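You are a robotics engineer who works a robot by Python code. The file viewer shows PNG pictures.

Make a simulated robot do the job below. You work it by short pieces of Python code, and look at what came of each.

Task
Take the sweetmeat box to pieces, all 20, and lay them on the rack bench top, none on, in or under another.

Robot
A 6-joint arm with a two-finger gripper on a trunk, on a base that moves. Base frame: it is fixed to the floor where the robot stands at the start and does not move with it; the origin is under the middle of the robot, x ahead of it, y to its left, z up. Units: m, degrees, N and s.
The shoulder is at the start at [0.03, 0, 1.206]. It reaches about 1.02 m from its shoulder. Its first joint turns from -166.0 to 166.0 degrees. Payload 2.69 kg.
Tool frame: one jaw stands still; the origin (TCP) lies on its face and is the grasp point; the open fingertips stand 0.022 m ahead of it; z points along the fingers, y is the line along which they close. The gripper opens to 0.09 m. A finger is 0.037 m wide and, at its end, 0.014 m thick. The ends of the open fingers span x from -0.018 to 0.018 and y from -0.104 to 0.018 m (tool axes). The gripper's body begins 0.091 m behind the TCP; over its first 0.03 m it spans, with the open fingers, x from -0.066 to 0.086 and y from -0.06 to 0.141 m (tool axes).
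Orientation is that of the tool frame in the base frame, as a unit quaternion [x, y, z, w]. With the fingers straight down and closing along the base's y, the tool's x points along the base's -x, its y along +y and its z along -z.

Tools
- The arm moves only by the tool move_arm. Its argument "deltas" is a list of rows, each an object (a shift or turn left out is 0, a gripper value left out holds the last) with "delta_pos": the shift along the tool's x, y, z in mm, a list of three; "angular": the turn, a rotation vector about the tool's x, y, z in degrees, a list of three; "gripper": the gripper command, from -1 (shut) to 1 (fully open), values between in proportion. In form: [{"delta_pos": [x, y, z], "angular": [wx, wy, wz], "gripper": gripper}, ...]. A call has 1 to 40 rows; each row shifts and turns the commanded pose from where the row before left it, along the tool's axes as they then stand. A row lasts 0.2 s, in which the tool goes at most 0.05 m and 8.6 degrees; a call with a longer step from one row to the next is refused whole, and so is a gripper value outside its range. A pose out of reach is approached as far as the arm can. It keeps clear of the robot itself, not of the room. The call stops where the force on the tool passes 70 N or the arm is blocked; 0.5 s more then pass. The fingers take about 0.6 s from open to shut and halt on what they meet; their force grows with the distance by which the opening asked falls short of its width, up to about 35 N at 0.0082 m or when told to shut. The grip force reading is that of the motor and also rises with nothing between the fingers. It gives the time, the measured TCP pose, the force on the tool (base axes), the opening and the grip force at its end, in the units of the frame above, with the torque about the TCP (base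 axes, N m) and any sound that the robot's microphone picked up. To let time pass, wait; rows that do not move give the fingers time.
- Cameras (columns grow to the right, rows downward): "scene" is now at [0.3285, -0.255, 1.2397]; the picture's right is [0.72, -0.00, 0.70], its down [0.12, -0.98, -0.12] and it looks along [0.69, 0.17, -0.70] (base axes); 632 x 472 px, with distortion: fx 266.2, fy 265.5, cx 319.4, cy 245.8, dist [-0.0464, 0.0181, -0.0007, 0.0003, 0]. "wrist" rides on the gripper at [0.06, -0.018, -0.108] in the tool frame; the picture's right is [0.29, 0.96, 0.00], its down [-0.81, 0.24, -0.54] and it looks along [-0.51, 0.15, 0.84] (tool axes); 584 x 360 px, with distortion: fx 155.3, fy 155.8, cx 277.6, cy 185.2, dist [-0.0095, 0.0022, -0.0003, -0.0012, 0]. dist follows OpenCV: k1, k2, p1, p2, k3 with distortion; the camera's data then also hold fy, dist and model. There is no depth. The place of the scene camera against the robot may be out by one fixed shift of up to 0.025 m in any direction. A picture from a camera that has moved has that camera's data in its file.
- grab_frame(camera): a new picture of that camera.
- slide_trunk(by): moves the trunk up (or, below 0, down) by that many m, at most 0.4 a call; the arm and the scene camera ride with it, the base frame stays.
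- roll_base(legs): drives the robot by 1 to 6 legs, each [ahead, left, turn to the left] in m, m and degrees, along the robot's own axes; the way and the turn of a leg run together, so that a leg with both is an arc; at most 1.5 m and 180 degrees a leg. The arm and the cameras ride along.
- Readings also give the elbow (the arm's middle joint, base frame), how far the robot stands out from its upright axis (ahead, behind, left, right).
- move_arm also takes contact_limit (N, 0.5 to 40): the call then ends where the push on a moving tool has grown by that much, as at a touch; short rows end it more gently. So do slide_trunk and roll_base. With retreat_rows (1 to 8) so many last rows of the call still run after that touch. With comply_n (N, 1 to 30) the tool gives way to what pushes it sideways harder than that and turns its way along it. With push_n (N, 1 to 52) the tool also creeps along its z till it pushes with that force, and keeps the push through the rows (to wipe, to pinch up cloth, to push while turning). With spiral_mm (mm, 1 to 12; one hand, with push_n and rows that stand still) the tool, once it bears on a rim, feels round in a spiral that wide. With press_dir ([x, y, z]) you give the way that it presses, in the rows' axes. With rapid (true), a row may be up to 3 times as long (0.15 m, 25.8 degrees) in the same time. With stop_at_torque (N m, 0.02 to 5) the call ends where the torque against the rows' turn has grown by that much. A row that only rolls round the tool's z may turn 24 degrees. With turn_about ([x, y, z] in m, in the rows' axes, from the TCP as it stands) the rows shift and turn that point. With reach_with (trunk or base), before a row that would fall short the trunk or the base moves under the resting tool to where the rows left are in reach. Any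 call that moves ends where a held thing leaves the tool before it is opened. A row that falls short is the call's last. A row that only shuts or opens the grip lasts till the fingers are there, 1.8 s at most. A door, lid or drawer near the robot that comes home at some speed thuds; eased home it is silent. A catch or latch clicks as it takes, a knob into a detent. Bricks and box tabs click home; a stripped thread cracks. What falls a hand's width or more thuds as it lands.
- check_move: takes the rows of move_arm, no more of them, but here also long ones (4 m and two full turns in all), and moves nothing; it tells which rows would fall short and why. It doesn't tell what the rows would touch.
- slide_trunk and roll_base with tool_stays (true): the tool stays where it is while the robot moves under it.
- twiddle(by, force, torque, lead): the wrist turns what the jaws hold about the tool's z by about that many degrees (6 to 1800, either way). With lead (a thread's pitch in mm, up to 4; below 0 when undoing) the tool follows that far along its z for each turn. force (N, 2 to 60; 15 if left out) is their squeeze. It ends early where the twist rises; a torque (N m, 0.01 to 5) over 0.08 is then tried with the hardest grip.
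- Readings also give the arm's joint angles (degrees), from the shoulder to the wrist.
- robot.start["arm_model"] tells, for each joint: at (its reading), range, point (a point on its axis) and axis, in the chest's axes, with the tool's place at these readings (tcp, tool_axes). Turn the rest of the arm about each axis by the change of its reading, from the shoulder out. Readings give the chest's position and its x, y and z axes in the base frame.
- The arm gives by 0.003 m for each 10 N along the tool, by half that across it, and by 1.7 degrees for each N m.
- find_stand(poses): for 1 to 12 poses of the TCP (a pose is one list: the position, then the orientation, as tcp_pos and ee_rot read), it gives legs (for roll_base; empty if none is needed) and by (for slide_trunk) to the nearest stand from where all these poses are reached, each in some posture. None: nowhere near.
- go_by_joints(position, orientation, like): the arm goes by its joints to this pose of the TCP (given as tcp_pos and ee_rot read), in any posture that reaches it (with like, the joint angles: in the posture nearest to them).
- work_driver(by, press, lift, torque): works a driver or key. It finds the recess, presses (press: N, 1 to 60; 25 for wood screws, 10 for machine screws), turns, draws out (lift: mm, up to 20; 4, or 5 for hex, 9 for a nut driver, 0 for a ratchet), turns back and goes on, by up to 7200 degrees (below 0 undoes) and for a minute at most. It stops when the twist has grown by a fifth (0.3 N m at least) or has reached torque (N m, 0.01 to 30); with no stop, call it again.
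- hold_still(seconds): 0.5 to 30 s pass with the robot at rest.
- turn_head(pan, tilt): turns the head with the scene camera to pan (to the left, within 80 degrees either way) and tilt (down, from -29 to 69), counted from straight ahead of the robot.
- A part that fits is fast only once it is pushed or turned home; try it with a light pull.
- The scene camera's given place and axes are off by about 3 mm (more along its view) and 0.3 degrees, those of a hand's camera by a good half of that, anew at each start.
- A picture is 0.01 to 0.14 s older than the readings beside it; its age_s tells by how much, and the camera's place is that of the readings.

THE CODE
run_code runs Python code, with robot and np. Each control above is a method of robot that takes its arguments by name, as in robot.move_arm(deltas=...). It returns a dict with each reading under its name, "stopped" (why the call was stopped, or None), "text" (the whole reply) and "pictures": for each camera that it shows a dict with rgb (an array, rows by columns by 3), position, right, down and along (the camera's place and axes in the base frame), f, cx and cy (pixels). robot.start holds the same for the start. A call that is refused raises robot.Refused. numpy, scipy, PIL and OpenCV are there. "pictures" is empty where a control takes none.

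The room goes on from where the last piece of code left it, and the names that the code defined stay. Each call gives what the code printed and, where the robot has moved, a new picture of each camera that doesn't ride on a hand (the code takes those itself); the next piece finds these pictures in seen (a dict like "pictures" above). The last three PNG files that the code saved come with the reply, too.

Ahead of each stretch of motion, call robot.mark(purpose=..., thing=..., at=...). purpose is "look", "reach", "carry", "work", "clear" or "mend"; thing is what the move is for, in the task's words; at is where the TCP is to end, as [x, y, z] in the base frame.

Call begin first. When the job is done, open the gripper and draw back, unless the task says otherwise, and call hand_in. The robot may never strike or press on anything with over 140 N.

Request:
begin()

```text
The code runs in /workdir/runs/start0.
t: 0.0
tcp_pos: [0.2517, -0.3897, 1.1553]
ee_rot: [0.0, 1.0, 0.001, -0.001]
wrist_force: [-0.6, 0.1, 0.0]
torque: [0.0, -0.03, -0.02]
gripper_width: 0.09
grip_force: 0.2
joint angles: [60.3, 12.5, 0.0, 115.5, 0.0, 51.9, -60.3]
elbow: [0.0926, -0.108, 1.5962]
trunk travel left (down, up): [-0.275, 0.265]
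robot x, y, heading: [-0.0005, -0.0, -0.0]
stands out: [0.341, 0.27, 0.27, 0.497]
chest position: [0.0006, -0.0017, 1.2064]
chest axes: [[1.0, 0.0, -0.0014], [0.0, 1.0, 0.0017], [0.0014, -0.0017, 1.0]]
head pan, tilt: [-44.4, -10.0]
at 0 s; pictures: scene
```

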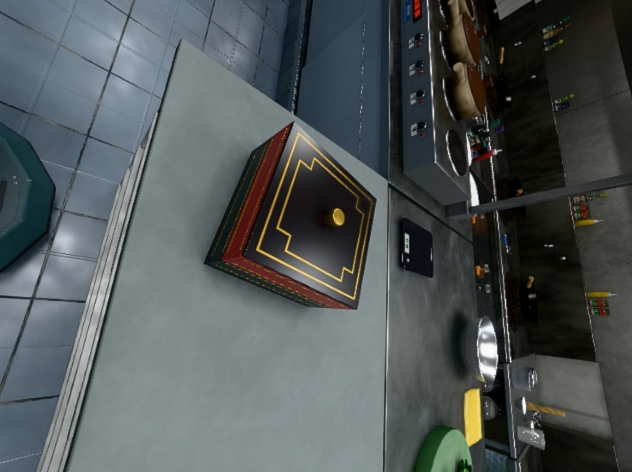

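```python
import json
for k,v in robot.start.items():
    if k!='pictures': print(k, ':', v)
for c,p in robot.start['pictures'].items():
    print(c, {k:(v if k!='rgb' else v.shape) for k,v in p.items()})
from PIL import Image
r=robot.grab_frame(camera='wrist')
for k,v in r.items():
    if k!='pictures': print(k, ':', v)
p=r['pictures']['wrist']
print({k:(v if k!='rgb' else v.shape) for k,v in p.items()})
Image.fromarray(p['rgb']).resize((1168,720),Image.LANCZOS).save('w.png')
s=robot.start['pictures']['scene']
Image.fromarray(np.rot90(s['rgb'])).resize((472*2,632*2),Image.LANCZOS).save('s.png')
print([m for m in dir(robot) if not m.startswith('_')])
```

```text
stopped : None
text : t: 0.0
tcp_pos: [0.2517, -0.3897, 1.1553]
ee_rot: [0.0, 1.0, 0.001, -0.001]
wrist_force: [-0.6, 0.1, 0.0]
torque: [0.0, -0.03, -0.02]
gripper_width: 0.09
grip_force: 0.2
joint angles: [60.3, 12.5, 0.0, 115.5, 0.0, 51.9, -60.3]
elbow: [0.0926, -0.108, 1.5962]
trunk travel left (down, up): [-0.275, 0.265]
robot x, y, heading: [-0.0005, -0.0, -0.0]
stands out: [0.341, 0.27, 0.27, 0.497]
chest position: [0.0006, -0.0017, 1.2064]
chest axes: [[1.0, 0.0, -0.0014], [0.0, 1.0, 0.0017], [0.0014, -0.0017, 1.0]]
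head pan, tilt: [-44.4, -10.0]
t : 0.0
tcp_pos : [0.2517, -0.3897, 1.1553]
ee_rot : [0.0, 1.0, 0.001, -0.001]
wrist_force : [-0.6, 0.1, 0.0]
torque : [0.0, -0.03, -0.02]
gripper_width : 0.09
grip_force : 0.2
joint angles : [60.3, 12.5, 0.0, 115.5, 0.0, 51.9, -60.3]
elbow : [0.0926, -0.108, 1.5962]
trunk travel left (down, up) : [-0.275, 0.265]
robot x, y, heading : [-0.0005, -0.0, -0.0]
stands out : [0.341, 0.27, 0.27, 0.497]
chest position : [0.0006, -0.0017, 1.2064]
chest axes : [[1.0, 0.0, -0.0014], [0.0, 1.0, 0.0017], [0.0014, -0.0017, 1.0]]
head pan, tilt : [-44.4, -10.0]
arm_model : {'at': [60.34, 12.52, 0.0, 115.53, -0.01, 51.9, -60.34], 'range': [[-164.0, 164.0], [-84.0, 118.0], [0.0, 0.0], [2.0, 147.0], [-164.0, 164.0], [-115.0, 115.0], [-172.0, 172.0]], 'point': [[0.0286, 0.0018, -0.1724], [0.0283, 0.0021, 0.0007], [0.0412, -0.0206, 0.1196], [0.0904, -0.1072, 0.3884], [0.1492, -0.2104, 0.3459], [0.2486, -0.3849, 0.1895], [0.2488, -0.3851, 0.1195]], 'axis': [[0.0014, -0.0017, -1.0], [0.869, 0.4948, 0.0003], [0.0, 0.0, 0.0], [0.869, 0.4948, 0.0003], [0.3905, -0.6854, -0.6146], [0.8689, 0.4949, 0.0002], [0.0017, -0.0026, -1.0]], 'slides': [False, False, False, False, False, False, False], 'tcp': [0.2491, -0.3855, -0.0485], 'tool_axes': [[-1.0, -0.0001, -0.0017], [-0.0001, 1.0, -0.0026], [0.0017, -0.0026, -1.0]]}
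scene {'position': array([ 0.3285, -0.255 ,  1.2397]), 'right': array([ 7.154e-01, -5.000e-04,  6.987e-01]), 'down': array([ 0.1212, -0.9847, -0.1249]), 'along': array([ 0.6881,  0.1741, -0.7044]), 'f': 266.2, 'cx': 319.4, 'cy': 245.8, 'fy': 265.5, 'dist': array([-0.0464,  0.0181, -0.0007,  0.0003,  0.    ]), 'model': 'radial', 'age_s': 0.021, 'rgb': (472, 632, 3)}
wrist {'position': array([ 0.1947, -0.4077,  1.2641]), 'right': array([-2.882e-01,  9.576e-01,  8.000e-04]), 'down': array([0.8086, 0.243 , 0.5359]), 'along': array([ 0.513 ,  0.1551, -0.8444]), 'f': 155.3, 'cx': 277.6, 'cy': 185.2, 'fy': 155.8, 'dist': array([-0.0095,  0.0022, -0.0003, -0.0012,  0.    ]), 'model': 'radial', 'age_s': 0.025, 'rgb': (360, 584, 3)}
stopped : None
text : taken
taken : 
{'position': array([ 0.1947, -0.4077,  1.2641]), 'right': array([-2.882e-01,  9.576e-01,  8.000e-04]), 'down': array([0.8086, 0.243 , 0.5359]), 'along': array([ 0.513 ,  0.1551, -0.8444]), 'f': 155.3, 'cx': 277.6, 'cy': 185.2, 'fy': 155.8, 'dist': array([-0.0095,  0.0022, -0.0003, -0.0012,  0.    ]), 'model': 'radial', 'age_s': 0.025, 'rgb': (360, 584, 3)}
['Refused', 'start']
at 0 s; pictures: w.png, s.png
```

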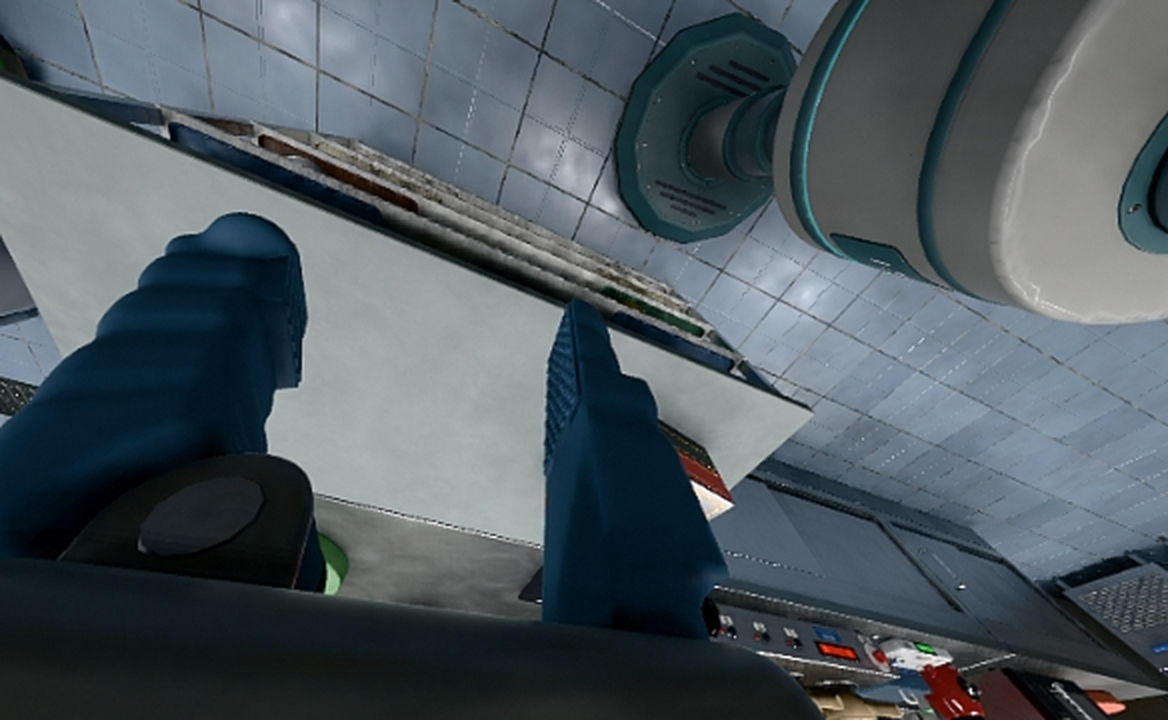

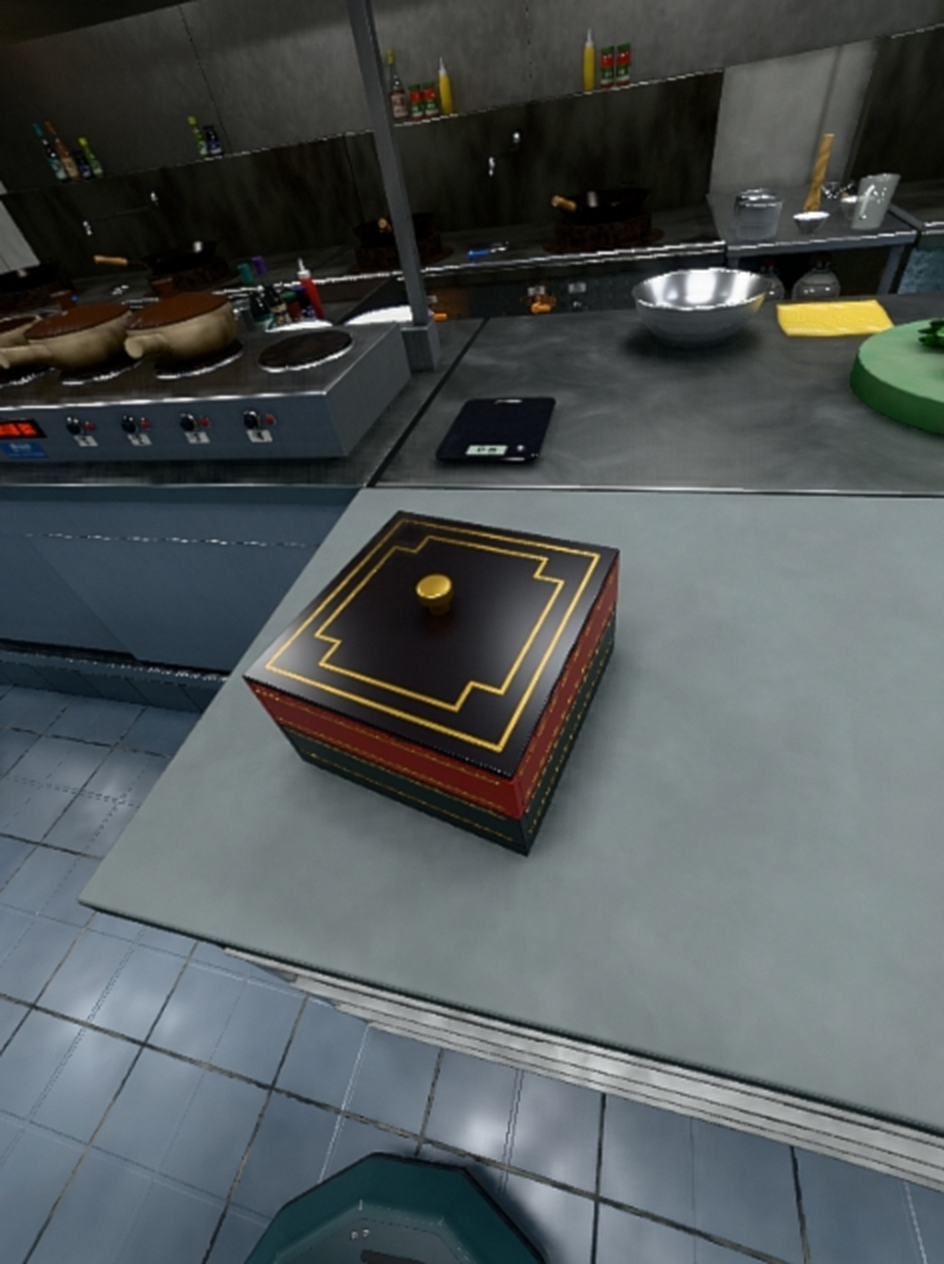

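```python
import cv2
from scipy.spatial.transform import Rotation as Rot
from PIL import Image, ImageDraw
np.set_printoptions(precision=4, suppress=True, linewidth=150)
def KD(p):
    return np.array([[p['f'],0,p['cx']],[0,p.get('fy',p['f']),p['cy']],[0,0,1.]]), np.array(p['dist'],float)
def camR(p):
    R=np.array([p['right'],p['down'],p['along']],float).T
    u,s,vt=np.linalg.svd(R); return u@vt
def ray(p,uv):
    K,D=KD(p)
    uv=np.array(uv,float).reshape(-1,1,2)
    n=cv2.undistortPointsIter(uv,K,D,None,None,(cv2.TERM_CRITERIA_COUNT|cv2.TERM_CRITERIA_EPS,50,1e-9)).reshape(-1,2)
    d=np.c_[n,np.ones(len(n))]@camR(p).T
    return d/np.linalg.norm(d,axis=1,keepdims=True)
def onz(p,uv,z):
    d=ray(p,uv); o=np.array(p['position'])
    return o+d*((z-o[2])/d[:,2])[:,None]
def proj(p,X):
    X=np.array(X,float).reshape(-1,3)
    K,D=KD(p); Xc=(X-np.array(p['position']))@camR(p)
    uv,_=cv2.projectPoints(Xc,np.zeros(3),np.zeros(3),K,D)
    return uv.reshape(-1,2)
def tri(obs):
    A=np.zeros((3,3)); b=np.zeros(3)
    for p,uv in obs:
        d=ray(p,uv)[0]; M=np.eye(3)-np.outer(d,d); A+=M; b+=M@np.array(p['position'])
    X=np.linalg.solve(A,b)
    return X,[np.round(proj(p,X)[0]-np.array(uv),1) for p,uv in obs]
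def crop(p,x0,y0,x1,y1,s,name,grid=20,gamma=1.0):
    a=p['rgb'] if isinstance(p,dict) else p
    if gamma!=1.0: a=(255*(a/255.)**gamma).astype(np.uint8)
    im=Image.fromarray(a[y0:y1,x0:x1]).resize(((x1-x0)*s,(y1-y0)*s),Image.BICUBIC)
    d=ImageDraw.Draw(im)
    if grid:
        for x in range((x0//grid+1)*grid,x1,grid):
            X=(x-x0+.5)*s; d.line([(X,0),(X,8)],fill=(255,255,0)); d.text((X+2,8),str(x),fill=(255,255,0))
        for y in range((y0//grid+1)*grid,y1,grid):
            Y=(y-y0+.5)*s; d.line([(0,Y),(8,Y)],fill=(255,255,0)); d.text((10,Y-5),str(y),fill=(255,255,0))
    im.save(name); return im
S0=robot.start['pictures']['scene']; W0=p
crop(S0,140,20,400,330,4,'s.png',gamma=0.7)
crop(W0,300,160,440,290,7,'w.png',gamma=0.7)
```

```text
at 0 s; pictures: s.png, w.png
```

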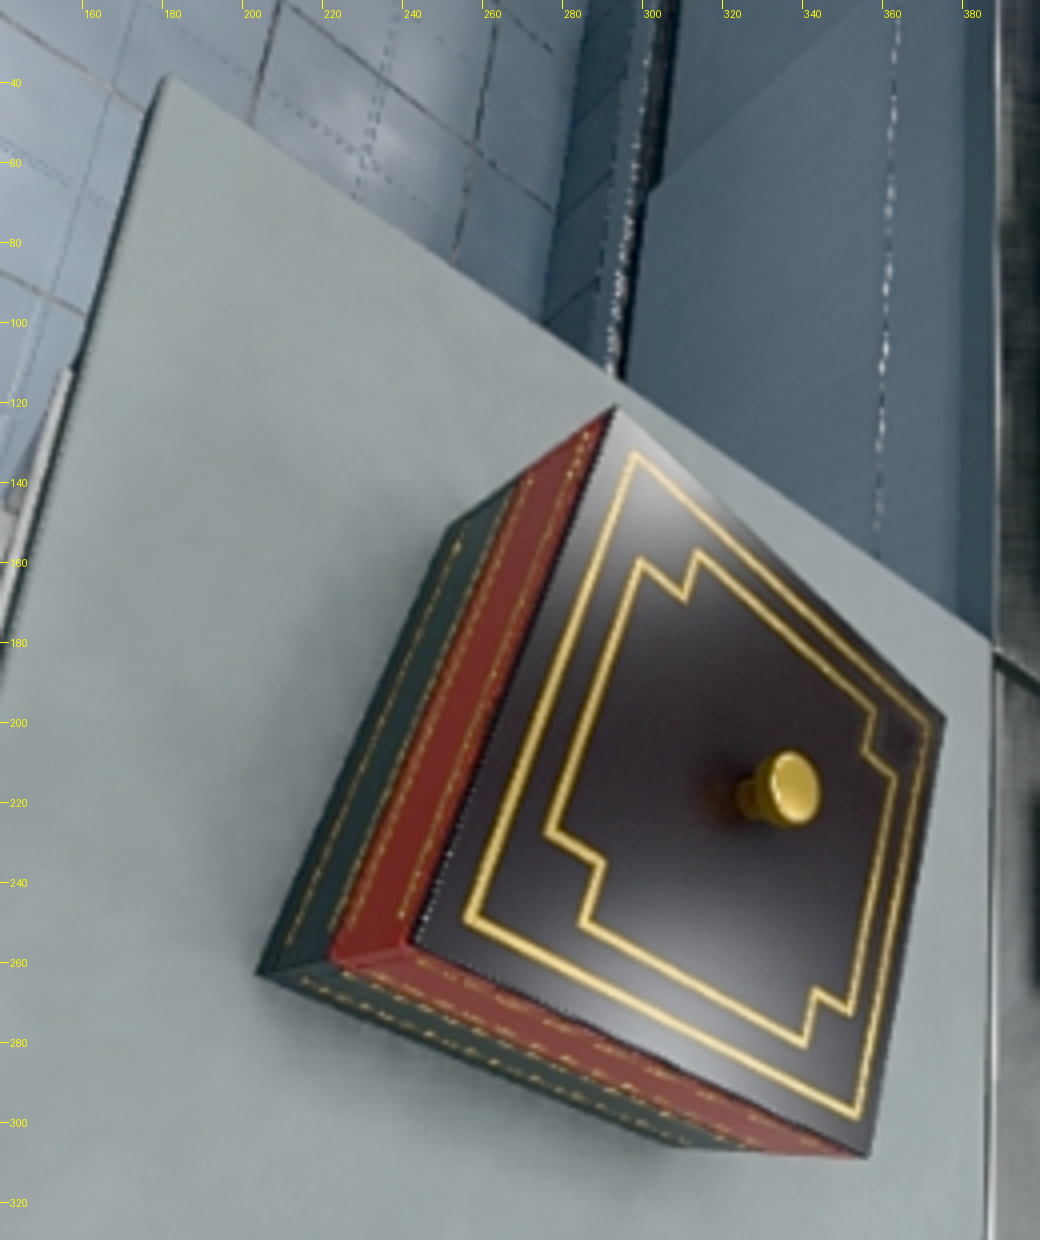

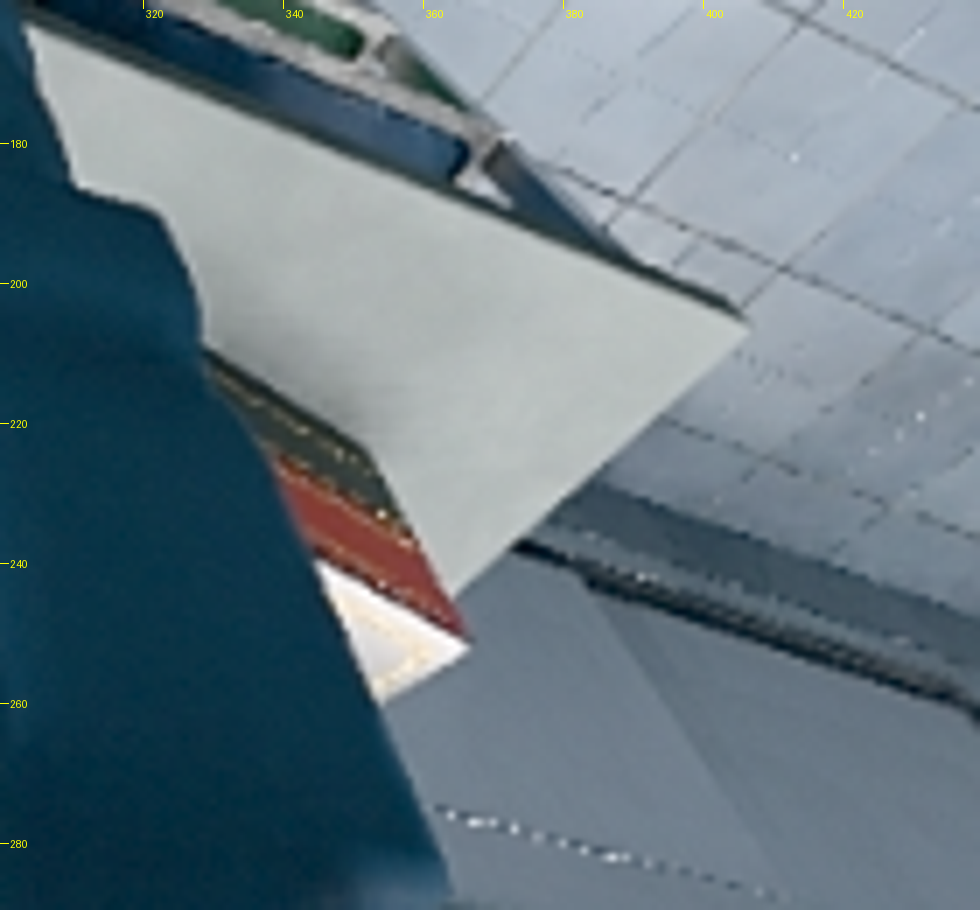

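```python
print('bench corner',tri([(S0,(181.5,38)),(W0,(406.6,205.5))]))
print('lid corner',tri([(S0,(293.5,120.5)),(W0,(366.6,252))]))
print('box foot',tri([(S0,(251,151)),(W0,(351.5,223))]))
for z in (0.80,0.85,0.9):
    print(z,'bench',onz(S0,[(181.5,38),(388,180),(386,471),(65,471)],z))
    print(' wrist',onz(W0,[(406.6,205.5),(0,38),(0,118),(32,178),(160,248),(270,273)],z))
    print(' foot',onz(S0,[(251,151),(203.5,262.5),(308,306)],z))
for z in (0.95,1.0):
    print(z, onz(S0,[(293.5,120.5),(376,199),(356.5,308.5),(242,255.5)],z))
```

```text
bench corner (array([0.421 , 0.1795, 0.803 ]), [array([-0.7, -1.7]), array([-0.8,  0. ])])
lid corner (array([0.5544, 0.0084, 0.9492]), [array([-1.1, -1.5]), array([-0.8,  0.3])])
box foot (array([0.559 , 0.0153, 0.813 ]), [array([-1.1, -1.4]), array([-0.7,  0.3])])
0.8 bench [[ 0.423   0.1799  0.8   ]
 [ 1.0815  0.1193  0.8   ]
 [ 1.0067 -0.7303  0.8   ]
 [ 0.355  -0.4559  0.8   ]]
 wrist [[ 0.4215  0.1863  0.8   ]
 [ 0.2856 -1.0184  0.8   ]
 [ 0.4875 -1.1238  0.8   ]
 [ 0.6928 -1.1421  0.8   ]
 [ 0.9778 -0.758   0.8   ]
 [ 1.0384 -0.197   0.8   ]]
 foot [[ 0.5687  0.0215  0.8   ]
 [ 0.4931 -0.2068  0.8   ]
 [ 0.7233 -0.2837  0.8   ]]
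0.85 bench [[ 0.4122  0.1305  0.85  ]
 [ 0.9959  0.0768  0.85  ]
 [ 0.9295 -0.6762  0.85  ]
 [ 0.352  -0.4331  0.85  ]]
 wrist [[ 0.397   0.1223  0.85  ]
 [ 0.2758 -0.9526  0.85  ]
 [ 0.456  -1.0467  0.85  ]
 [ 0.6391 -1.063   0.85  ]
 [ 0.8934 -0.7202  0.85  ]
 [ 0.9475 -0.2197  0.85  ]]
 foot [[ 0.5414 -0.0099  0.85  ]
 [ 0.4744 -0.2123  0.85  ]
 [ 0.6784 -0.2805  0.85  ]]
0.9 bench [[ 0.4015  0.081   0.9   ]
 [ 0.9103  0.0342  0.9   ]
 [ 0.8524 -0.6222  0.9   ]
 [ 0.349  -0.4102  0.9   ]]
 wrist [[ 0.3726  0.0583  0.9   ]
 [ 0.266  -0.8868  0.9   ]
 [ 0.4244 -0.9695  0.9   ]
 [ 0.5854 -0.9839  0.9   ]
 [ 0.8091 -0.6825  0.9   ]
 [ 0.8566 -0.2424  0.9   ]]
 foot [[ 0.5141 -0.0414  0.9   ]
 [ 0.4557 -0.2178  0.9   ]
 [ 0.6335 -0.2772  0.9   ]]
0.95 [[ 0.5559  0.0061  0.95  ]
 [ 0.7735 -0.066   0.95  ]
 [ 0.7004 -0.2821  0.95  ]
 [ 0.482  -0.2112  0.95  ]]
1.0 [[ 0.5166 -0.039   1.    ]
 [ 0.6967 -0.0986  1.    ]
 [ 0.6362 -0.2774  1.    ]
 [ 0.4555 -0.2188  1.    ]]
at 0 s; pictures: none, as the robot has not moved
```

```python
from scipy.spatial.transform import Slerp
ST={'r':robot.start}
LOG=[]
def upd(r):
    if 'tcp_pos' in r: ST['r']=r
    return r
def cur():
    r=ST['r']; return np.array(r['tcp_pos'],float), Rot.from_quat(r['ee_rot'])
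R_DOWN=Rot.from_matrix(np.array([[-1,0,0],[0,1,0],[0,0,-1.]]))
def RY(yaw): return Rot.from_euler('z',yaw,degrees=True)*R_DOWN
def yaw_of(R):
    m=R.as_matrix(); return np.degrees(np.arctan2(-m[0,1],m[1,1]))
def G(w): return float(np.clip(w/0.045-1,-1,1))
def rows_from(poses,p0=None,R0=None):
    if p0 is None: p0,R0=cur()
    rows=[]
    for p,R,g in poses:
        d=R0.inv().apply(np.array(p)-p0)*1000
        a=np.degrees((R0.inv()*R).as_rotvec())
        row={'delta_pos':[round(float(x),3) for x in d],'angular':[round(float(x),3) for x in a]}
        if g is not None: row['gripper']=float(g)
        rows.append(row); p0,R0=np.array(p),R
    return rows
def blend(pts,rad):
    pts=[np.array(p,float) for p in pts]; out=[pts[0]]
    if np.isscalar(rad): rad=[rad]*(len(pts)-2)
    for i in range(1,len(pts)-1):
        a,b,c=pts[i-1],pts[i],pts[i+1]
        la,lc=np.linalg.norm(a-b),np.linalg.norm(c-b)
        rr=rad[i-1]; ra,rc=(rr,rr) if np.isscalar(rr) else rr
        ra=min(ra,la*(0.95 if i==1 else 0.5)); rc=min(rc,lc*(0.95 if i==len(pts)-2 else 0.5))
        A=b+(a-b)/max(la,1e-9)*ra; C=b+(c-b)/max(lc,1e-9)*rc
        for t in np.linspace(0,1,15): out.append((1-t)**2*A+2*t*(1-t)*b+t*t*C)
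    out.append(pts[-1]); out=np.array(out)
    s=np.r_[0,np.cumsum(np.linalg.norm(np.diff(out,axis=0),axis=1))]
    ss=np.linspace(0,s[-1],600)
    return ss,np.stack([np.interp(ss,s,out[:,k]) for k in range(3)],1)
def plan(way,R1=None,rad=0.05,v=0.045,acc=0.012,v0=0.008,v1=0.006,rot=(0,0),wmax=8.0,g=None,g_at=0.0,slow0=None,slow1=None,p0=None,R0=None,dyaw=None):
    """rows along a rounded path; rot=(m after start, m before end) without turning; slow=(length, step)"""
    if p0 is None: p0,R0=cur()
    if R1 is None: R1=R0
    ss,P=blend([p0]+list(way),rad); L=ss[-1]
    rv=(R1*R0.inv()).as_rotvec()
    if dyaw is not None:
        rv=((R1*R0.inv())*Rot.from_euler('z',-dyaw,degrees=True)).as_rotvec()
    a,b=rot[0],L-rot[1]
    if b-a<1e-3: a,b=0,max(L,1e-6)
    t=np.clip((ss-a)/(b-a),0,1); fr=0.5*t+0.5*(3*t*t-2*t**3)
    ang=np.degrees(np.linalg.norm(rv))+abs(dyaw or 0)
    vel=np.full(len(ss),v)
    dth=np.gradient(fr,ss)*ang
    vel=np.minimum(vel,wmax/np.maximum(dth,1e-6))
    if slow0: vel[ss<slow0[0]]=np.minimum(vel[ss<slow0[0]],slow0[1])
    if slow1: vel[ss>L-slow1[0]]=np.minimum(vel[ss>L-slow1[0]],slow1[1])
    vel[0]=min(vel[0],v0); vel[-1]=min(vel[-1],v1); ds=ss[1]-ss[0]
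    for i in range(1,len(ss)): vel[i]=min(vel[i],np.sqrt(vel[i-1]**2+2*acc*ds))
    for i in range(len(ss)-2,-1,-1): vel[i]=min(vel[i],np.sqrt(vel[i+1]**2+2*acc*ds))
    T=np.r_[0,np.cumsum(ds/(0.5*(vel[1:]+vel[:-1])))]
    n=max(1,int(np.ceil(T[-1]))); sk=np.interp(np.linspace(0,T[-1],n+1)[1:],T,ss)
    poses=[]
    for s in sk:
        f=np.interp(s,ss,fr); p=np.array([np.interp(s,ss,P[:,k]) for k in range(3)])
        R=Rot.from_rotvec(rv*f)*Rot.from_euler('z',(dyaw or 0)*f,degrees=True)*R0
        poses.append((p,R,g if (g is not None and s>=g_at) else None))
    return poses
def show(r):
    p,R=cur()
    print('t',r.get('t'),'stop',r['stopped'],'tcp',p,'yaw %.1f'%yaw_of(R),'z-axis',R.as_matrix()[:,2],'F',r.get('wrist_force'),'T',r.get('torque'),'w',r.get('gripper_width'),'gf',r.get('grip_force'))
    print('   joints',r.get('joint angles'), {k:v for k,v in r.items() if k not in ('pictures','text','stopped','t','tcp_pos','ee_rot','wrist_force','torque','gripper_width','grip_force','joint angles','elbow','trunk travel left (down, up)','robot x, y, heading','stands out','chest position','chest axes','head pan, tilt')})
def run(poses,**kw):
    rows=rows_from(poses)
    for i in range(0,len(rows),40):
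        r=upd(robot.move_arm(deltas=rows[i:i+40],**kw)); LOG.append(r['text'])
        if r['stopped']: break
    show(r); return r
def snap(c):
    return robot.grab_frame(camera=c)['pictures'][c]
def ax(yaw):
    a=np.radians(yaw); return np.array([np.cos(a),np.sin(a),0]),np.array([-np.sin(a),np.cos(a),0])
BY=-18.4
ex,ey=ax(BY)
tgt=np.array([0.628,-0.138,1.06])+ey*0.02
ps=plan([np.array([0.58,-0.155,1.12]),tgt],RY(BY),rad=0.1,g=G(0.06))
print(len(ps)); print(robot.check_move(deltas=rows_from(ps))['text'])
robot.mark(purpose='reach',thing='lid of the sweetmeat box',at=[float(x) for x in tgt])
r=run(ps)
print(r['text']); print(r['pictures'].keys())
W1=snap('wrist'); S1=snap('scene')
crop(W1,0,0,584,360,2,'w.png',gamma=0.7)
```

```text
14
every row is in reach
t 4.0 stop None tcp [ 0.6319 -0.1173  1.0634] yaw -18.2 z-axis [-0.0003 -0.002  -1.    ] F [0.4, 0.1, -0.2] T [-0.01, -0.01, 0.01] w 0.0599 gf 0.1
   joints [11.1, 39.0, 0.0, 88.0, -0.1, 52.8, 7.2] {"joints allow a turn about the tool's z of": [160.0, -180.0]}
t: 4.0
tcp_pos: [0.6319, -0.1173, 1.0634]
ee_rot: [0.158, 0.987, -0.001, 0.0]
wrist_force: [0.4, 0.1, -0.2]
torque: [-0.01, -0.01, 0.01]
gripper_width: 0.0599
grip_force: 0.1
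joint angles: [11.1, 39.0, 0.0, 88.0, -0.1, 52.8, 7.2]
elbow: [0.3112, -0.0527, 1.4981]
joints allow a turn about the tool's z of: [160.0, -180.0]
trunk travel left (down, up): [-0.275, 0.265]
robot x, y, heading: [-0.0005, -0.0, -0.0]
stands out: [0.753, 0.27, 0.27, 0.27]
chest position: [0.0031, -0.0014, 1.2059]
chest axes: [[1.0, 0.0, -0.0035], [0.0, 1.0, 0.0006], [0.0035, -0.0006, 1.0]]
head pan, tilt: [-44.4, -10.0]
dict_keys([])
at 4 s; pictures: scene, w.png
```

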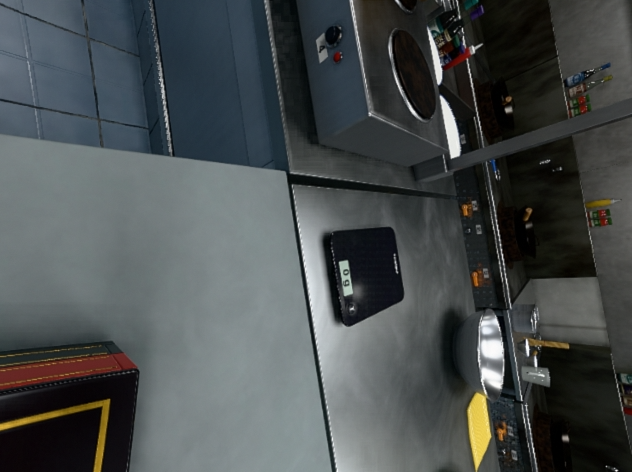

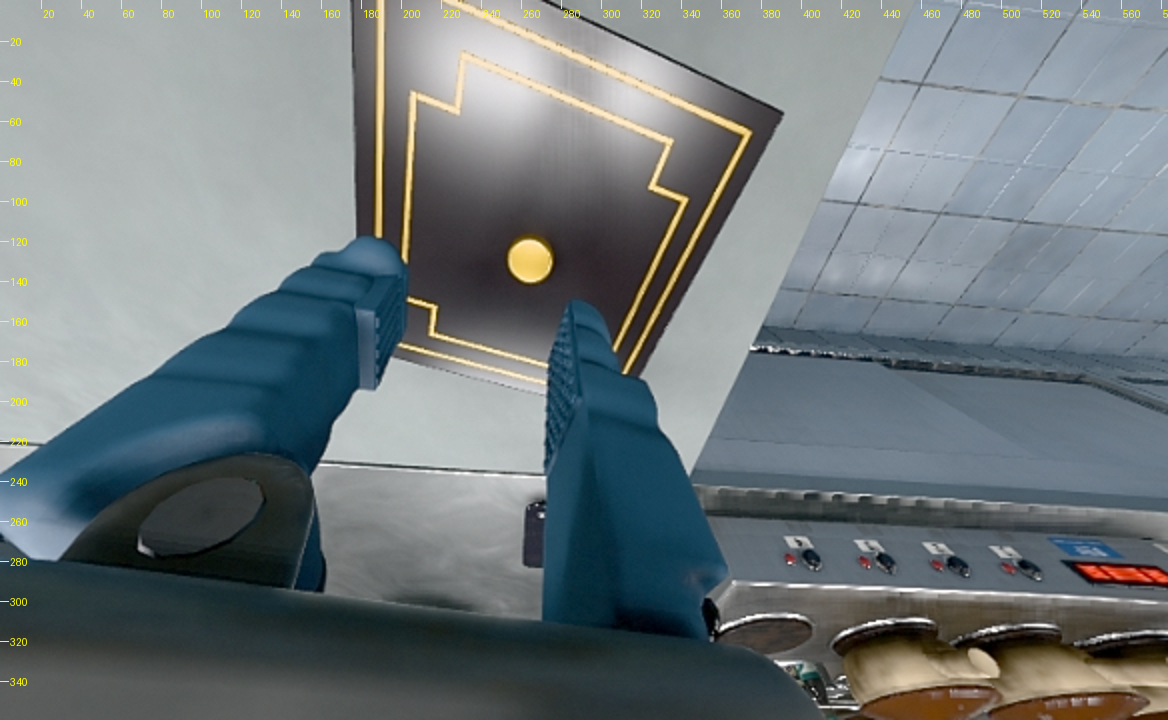

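```python
for q in (S0,S1,W1): print({k:(v if k!='rgb' else v.shape) for k,v in q.items()})
crop(W1,160,0,410,210,5,'w.png',gamma=0.8)
crop(S1,0,320,160,472,6,'s.png',gamma=0.6)
```

```text
{'position': array([ 0.3285, -0.255 ,  1.2397]), 'right': array([ 0.7154, -0.0005,  0.6987]), 'down': array([ 0.1212, -0.9847, -0.1249]), 'along': array([ 0.6881,  0.1741, -0.7044]), 'f': 266.2, 'cx': 319.4, 'cy': 245.8, 'fy': 265.5, 'dist': array([-0.0464,  0.0181, -0.0007,  0.0003,  0.    ]), 'model': 'radial', 'age_s': 0.021, 'rgb': (472, 632, 3)}
{'position': array([ 0.7465, -0.0142,  1.1472]), 'right': array([ 0.6786, -0.2227,  0.6999]), 'down': array([-0.1927, -0.9735, -0.1229]), 'along': array([ 0.7088, -0.0515, -0.7035]), 'f': 266.2, 'cx': 319.4, 'cy': 245.8, 'fy': 265.5, 'dist': array([-0.0464,  0.0181, -0.0007,  0.0003,  0.    ]), 'model': 'radial', 'age_s': 0.048, 'rgb': (472, 632, 3)}
{'position': array([ 0.5714, -0.1151,  1.1722]), 'right': array([ 0.0273,  0.9997, -0.0003]), 'down': array([ 0.8438, -0.0228,  0.5362]), 'along': array([ 0.536 , -0.0149, -0.8441]), 'f': 155.3, 'cx': 277.6, 'cy': 185.2, 'fy': 155.8, 'dist': array([-0.0095,  0.0022, -0.0003, -0.0012,  0.    ]), 'model': 'radial', 'age_s': 0.018, 'rgb': (360, 584, 3)}
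at 4 s; pictures: w.png, s.png
```

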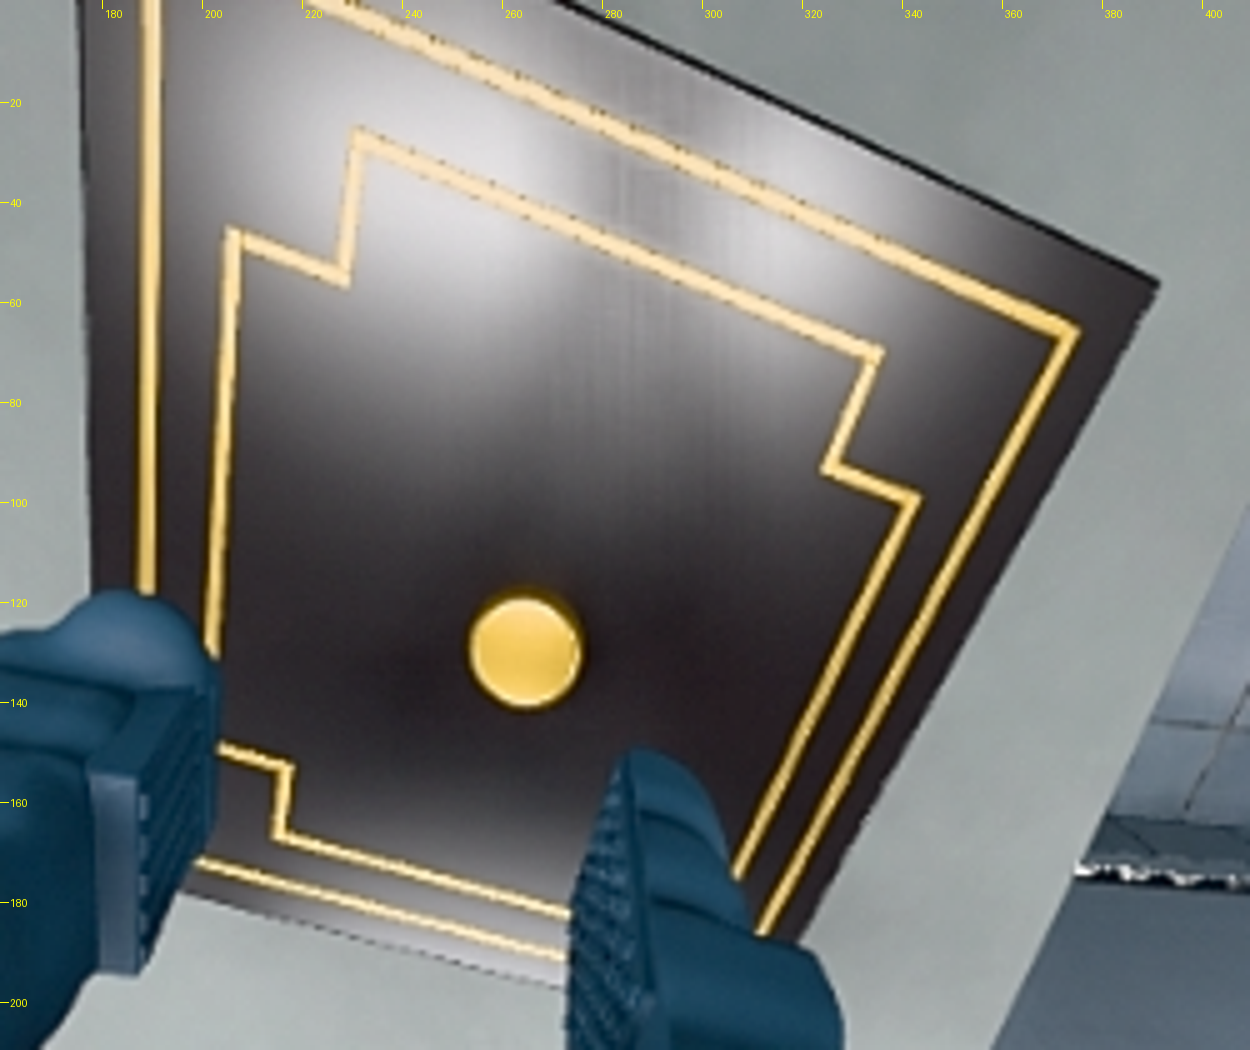

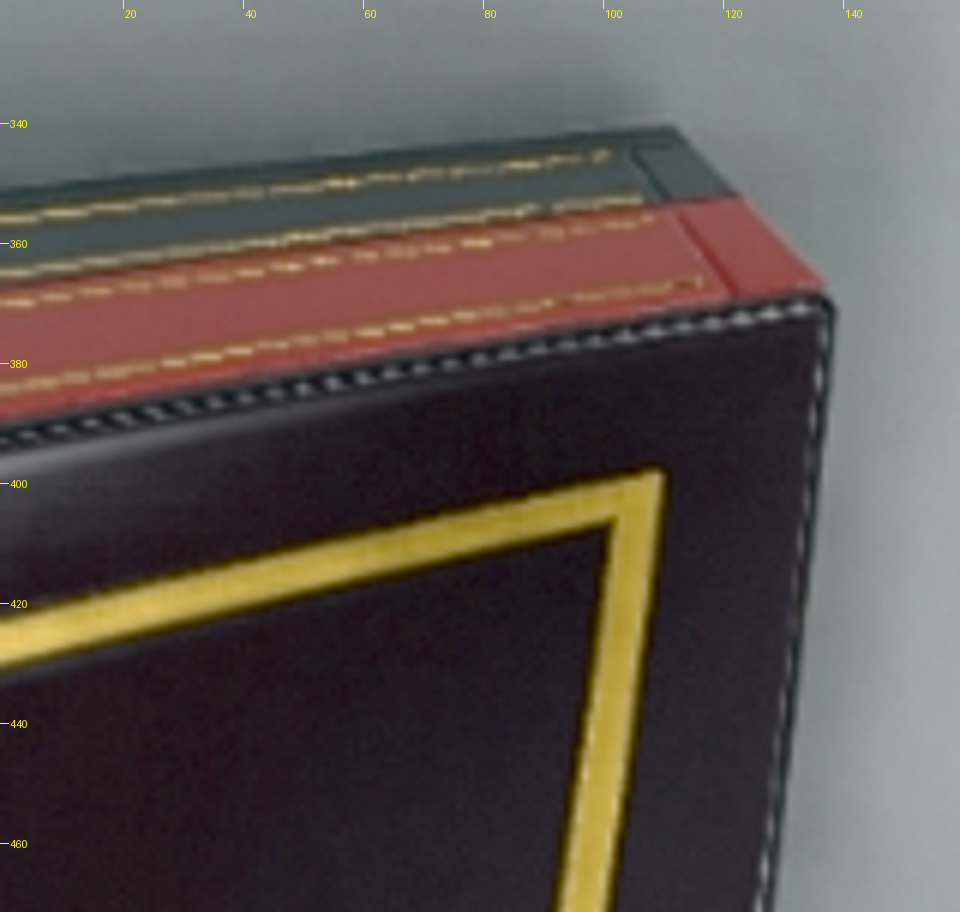

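```python
robot.mark(purpose='look',thing='sweetmeat box',at=[float(x) for x in cur()[0]])
r=upd(robot.turn_head(pan=0,tilt=35)); print(r['text'])
S2=snap('scene'); W2=snap('wrist')
print({k:(v if k!='rgb' else v.shape) for k,v in S2.items()})
p,R=cur(); print(R.inv().apply(S2['position']-p), R.inv().apply(S2['along']))
crop(S2,0,0,632,472,2,'s.png',gamma=0.7)
crop(W2,0,0,584,360,2,'w.png',gamma=0.7)
```

```text
t: 5.6
tcp_pos: [0.6318, -0.1175, 1.0633]
ee_rot: [0.158, 0.987, 0.0, 0.0]
wrist_force: [0.8, -0.4, -0.3]
torque: [-0.02, -0.03, 0.0]
gripper_width: 0.0599
grip_force: 0.0
joint angles: [11.1, 39.0, 0.0, 88.0, -0.1, 52.8, 7.1]
elbow: [0.3112, -0.0527, 1.4981]
trunk travel left (down, up): [-0.275, 0.265]
robot x, y, heading: [-0.0005, -0.0, -0.0]
stands out: [0.701, 0.27, 0.27, 0.27]
chest position: [0.0031, -0.0014, 1.2059]
chest axes: [[1.0, 0.0, -0.0035], [0.0, 1.0, 0.0006], [0.0035, -0.0006, 1.0]]
head pan, tilt: [0.0, 35.0]
{'position': array([ 0.6459, -0.0762,  1.1164]), 'right': array([ 0.9498, -0.3128, -0.0004]), 'down': array([-0.2557, -0.7772,  0.575 ]), 'along': array([-0.1801, -0.546 , -0.8182]), 'f': 266.2, 'cx': 319.4, 'cy': 245.8, 'fy': 265.5, 'dist': array([-0.0464,  0.0181, -0.0007,  0.0003,  0.    ]), 'model': 'radial', 'age_s': 0.038, 'rgb': (472, 632, 3)}
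[-0.0005  0.0436 -0.0531] [ 0.0007 -0.5749  0.8182]
at 6 s; pictures: scene, s.png, w.png
```

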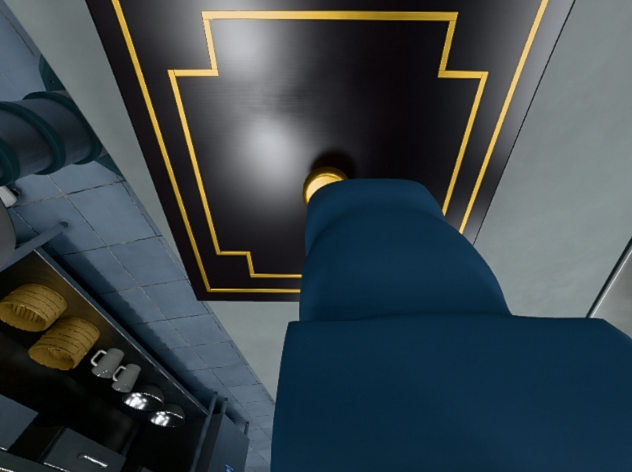

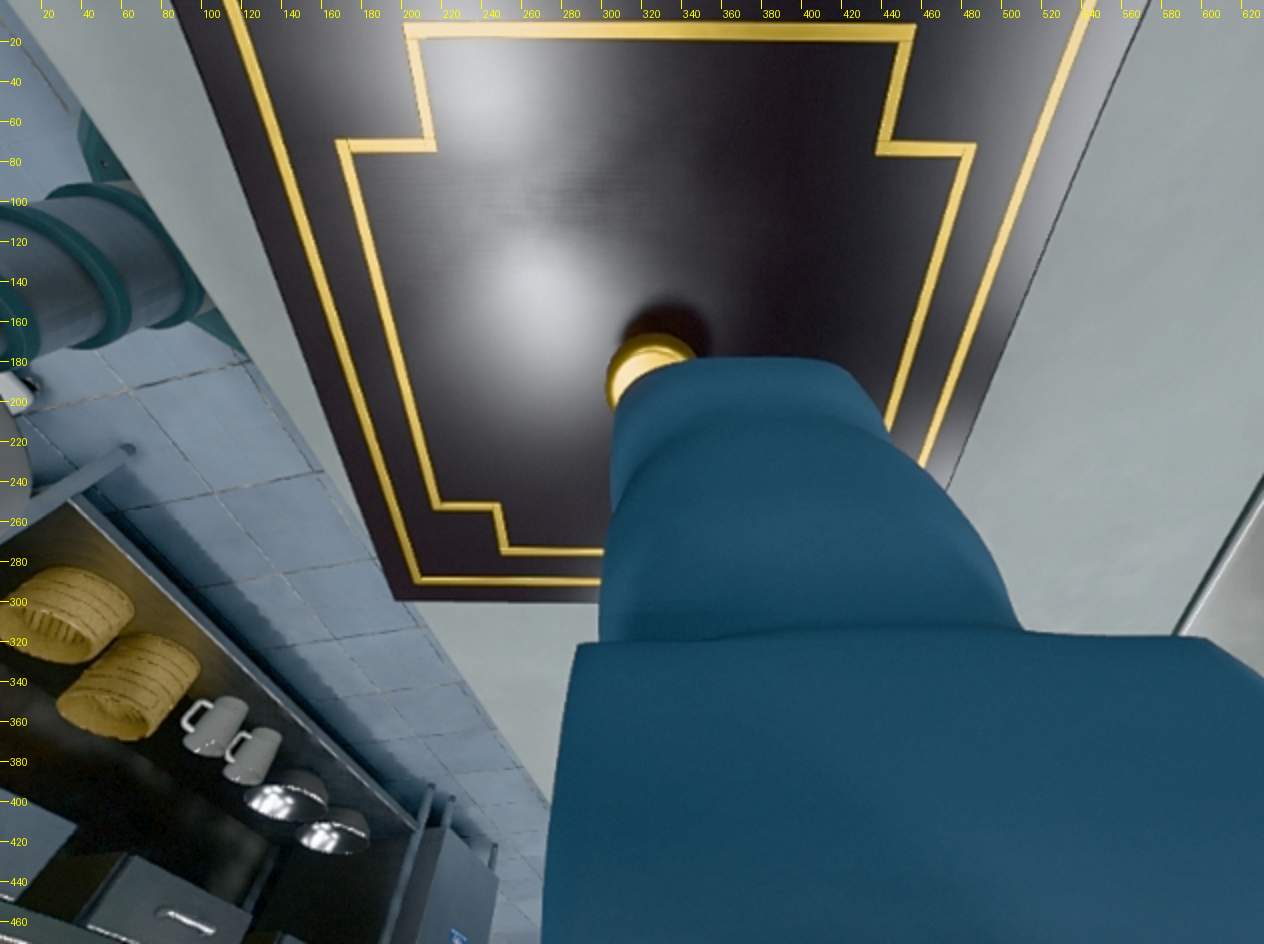

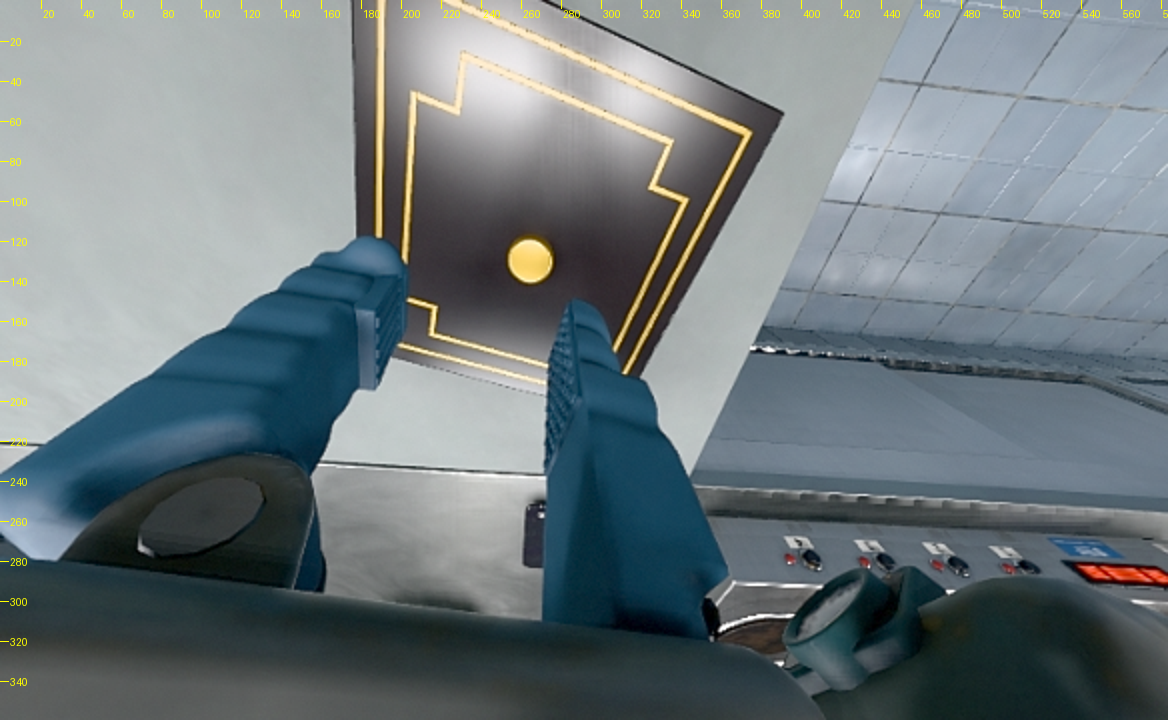

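```python
from scipy.optimize import least_squares
from scipy.ndimage import map_coordinates, gaussian_filter
Rs0=Rot.from_quat(robot.start['ee_rot']); Rh=cur()[1]
def adj(p,shift,rv):
    q=dict(p); q['position']=np.array(p['position'])+shift
    R=camR(p)@Rot.from_rotvec(np.radians(rv)).as_matrix()
    q['right'],q['down'],q['along']=R[:,0],R[:,1],R[:,2]; return q
obs={'W1':[('-a','a',373.3,66.5),('-b','c',334.7,70.3),('-c','c',325,93),('-c','b',342,99.5),('-b','-c',231,26.7),('-c','-c',228,55),('-c','-b',206,46.5),('c','-c',217,152.8),('b','-c',215,166.5)],
'S2':[('-c','b',205,14.5),('c','b',453,15.5),('-c','c',213.5,72),('c','c',440.5,73.7),('-b','c',170.5,72.2),('b','c',483.5,74.3),('-b','-c',217.5,252.3),('-c','-c',247.5,252.3),('-c','-b',251.5,275),('-a','-a',208,289.5)],
'S0':[('-a','a',298.5,133.5),('a','a',372,201),('a','-a',353.7,298.2),('-a','-a',256.7,248.7),('-b','c',299.7,159.7),('-c','c',310.7,169.2),('-c','b',314,157.5),('c','b',358.5,197.5),('c','c',356,207),('b','c',363.5,213.7),('b','-c',352,272.7),('c','-c',343.5,267.5),('c','-b',340.7,280.7),('-c','-b',285,250.2),('-c','-c',290.2,235),('-b','-c',276.7,227.5)],
'S1':[('a','a',105.7,401.7)],
'W0':[]}
ext={'W0':[('h','-h','h',366.6,252),('f','-h','h',351.5,223)],'W1':[('h','-h','h',391.0,57)],'S2':[('h','-h','-h',196.5,299.5)],
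'S0':[('h','-h','h',293.5,120.5),('h','h','h',375.7,199),('h','h','-h',356.5,308.3),('h','-h','-h',242,255.5),('f','-h','h',251,151),('f','-h','-h',203,262.5),('f','h','-h',308,306)],
'S1':[('f','h','h',112,340),('h','h','h',137.5,370)]}
pics={'W0':W0,'W1':W1,'S0':S0,'S1':S1,'S2':S2}; Rt={'W0':Rs0,'S0':Rs0,'W1':Rh,'S1':Rh,'S2':Rh}
def cams(x,mode):
    out={}
    for k,p in pics.items():
        if k[0]=='S':
            sh={'base':x[9:12],'tool':Rt[k].apply(x[9:12]),'cam':camR(p)@x[9:12]}[mode]
            out[k]=adj(p,sh+camR(p)@x[21:24],x[12:15])
        else: out[k]=adj(p,camR(p)@x[15:18],x[18:21])
    return out
def res(x,mode):
    cx,cy,yw,z,a,b,c,h,zf=x[:9]; ex,ey=ax(yw); C=cams(x,mode); e=[]; env=dict(a=a,b=b,c=c,h=h)
    for k in pics:
        for s,t,u,v in obs[k]:
            X=np.array([cx,cy,z])+ex*eval(s,env)+ey*eval(t,env); e+=list((proj(C[k],X)[0]-[u,v])/0.4)
        for m,s,t,u,v in ext[k]:
            X=np.array([cx,cy,z if m=='h' else zf])+ex*eval(s,env)+ey*eval(t,env); e+=list((proj(C[k],X)[0]-[u,v])/0.8)
    Xb=np.array([x[24],x[25],zf]); e+=list((proj(C['S0'],Xb)[0]-[181.5,38])/0.8)+list((proj(C['W0'],Xb)[0]-[406.6,205.5])/0.8)
    return np.r_[e,x[9:12]/0.02,x[12:15]/0.3,x[15:18]/0.0017,x[18:21]/0.17,x[21:24]/0.003]
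x0=np.r_[0.628,-0.138,-18.4,0.95,0.1,0.085,0.065,0.115,0.81,np.zeros(15),0.42,0.18]
sol={}
for mode in ('base','tool','cam'):
    s=least_squares(res,x0,args=(mode,),x_scale=np.r_[[.001]*2,.1,[.001]*9,[.1]*3,[.001]*3,[.1]*3,[.001]*5]); sol[mode]=s
    sd=np.sqrt(np.diag(np.linalg.inv(s.jac.T@s.jac)))
    print(mode,'cost',round(s.cost,1),len(s.fun)); print(s.x); print(sd)
```

```text
base cost 30.6 117
[  0.6171  -0.1313 -18.9781   0.9534   0.0988   0.082    0.0588   0.1128   0.8264  -0.0104   0.0092   0.005   -0.3139  -0.3044   0.2891   0.0002
   0.0007   0.0005  -0.1621   0.2626  -0.1251  -0.0004  -0.0003   0.0058   0.4105   0.1622]
[0.0017 0.0018 0.0442 0.0018 0.0002 0.0002 0.0001 0.0003 0.0023 0.0022 0.0029 0.002  0.0717 0.0671 0.0438 0.0017 0.0017 0.0017 0.1301 0.1162 0.1062
 0.002  0.0022 0.0003 0.0021 0.0029]
tool cost 32.9 117
[  0.6192  -0.1306 -18.989    0.9516   0.0996   0.0826   0.0593   0.1138   0.8237   0.011    0.0067  -0.0063  -0.2199  -0.3778   0.2806   0.0012
   0.0022   0.0015  -0.1298   0.2533  -0.1383  -0.0001  -0.0017   0.0069   0.4107   0.1658]
[0.0013 0.0016 0.0449 0.0018 0.0002 0.0002 0.0001 0.0002 0.0023 0.0026 0.0026 0.002  0.0781 0.0829 0.0446 0.0015 0.0014 0.0016 0.1294 0.1161 0.1043
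 0.0021 0.0022 0.0006 0.0019 0.0029]
cam cost 46.1 117
[  0.6225  -0.1324 -18.9575   0.9437   0.0995   0.0826   0.0593   0.1136   0.8166  -0.0079  -0.0074   0.0046  -0.2349  -0.2202   0.3078  -0.0001
   0.0007   0.0096  -0.1885   0.1625  -0.1991  -0.0002  -0.0002   0.0001   0.4147   0.1626]
[0.0009 0.0015 0.0441 0.0009 0.0002 0.0002 0.0001 0.0002 0.0018 0.0032 0.0033 0.003  0.0712 0.0669 0.0438 0.0014 0.0011 0.0006 0.1281 0.115  0.1037
 0.003  0.003  0.003  0.0016 0.0028]
at 6 s; pictures: none, as the robot has not moved
```

```python
for z in (0.97,0.98):
    k=onz(W1,[(264.3,129.8),(252.7,129.5),(276.2,129.5)],z); print(k, np.linalg.norm(k[1]-k[2]))
print(tri([(cams(sol['base'].x,'base')['S0'],(337,216.5)),(cams(sol['base'].x,'base')['W1'],(264.3,129.8))]))
BY=-19.0; ex,ey=ax(BY)
tgt=np.array([0.6185,-0.131,1.012])+ey*0.019
robot.mark(purpose='reach',thing='lid of the sweetmeat box',at=[float(x) for x in tgt-[0,0,0.035]])
r=run(plan([tgt],RY(BY),v=0.02,g=G(0.05))); print(tgt)
W3=snap('wrist'); S3=snap('scene'); R3=cur()[1]
crop(W3,130,0,450,230,4,'w.png',gamma=0.7)
```

```text
[[ 0.617  -0.1331  0.97  ]
 [ 0.6162 -0.1477  0.97  ]
 [ 0.617  -0.1181  0.97  ]] 0.029555308804893664
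[[ 0.6148 -0.1322  0.98  ]
 [ 0.614  -0.1461  0.98  ]
 [ 0.6148 -0.118   0.98  ]] 0.028093621920378672
(array([ 0.6172, -0.1313,  0.9744]), [array([0.2, 0.3]), array([ 0.4, -0.3])])
t 6.7 stop None tcp [ 0.626  -0.1124  1.0099] yaw -19.2 z-axis [ 0.0036 -0.0026 -1.    ] F [0.5, -0.1, 0.2] T [0.01, 0.03, -0.01] w 0.0501 gf 0.0
   joints [10.7, 42.4, 0.0, 91.1, -0.1, 46.1, 8.6] {"joints allow a turn about the tool's z of": [160.0, -180.0]}
[ 0.6247 -0.113   1.012 ]
at 7 s; pictures: scene, w.png
```

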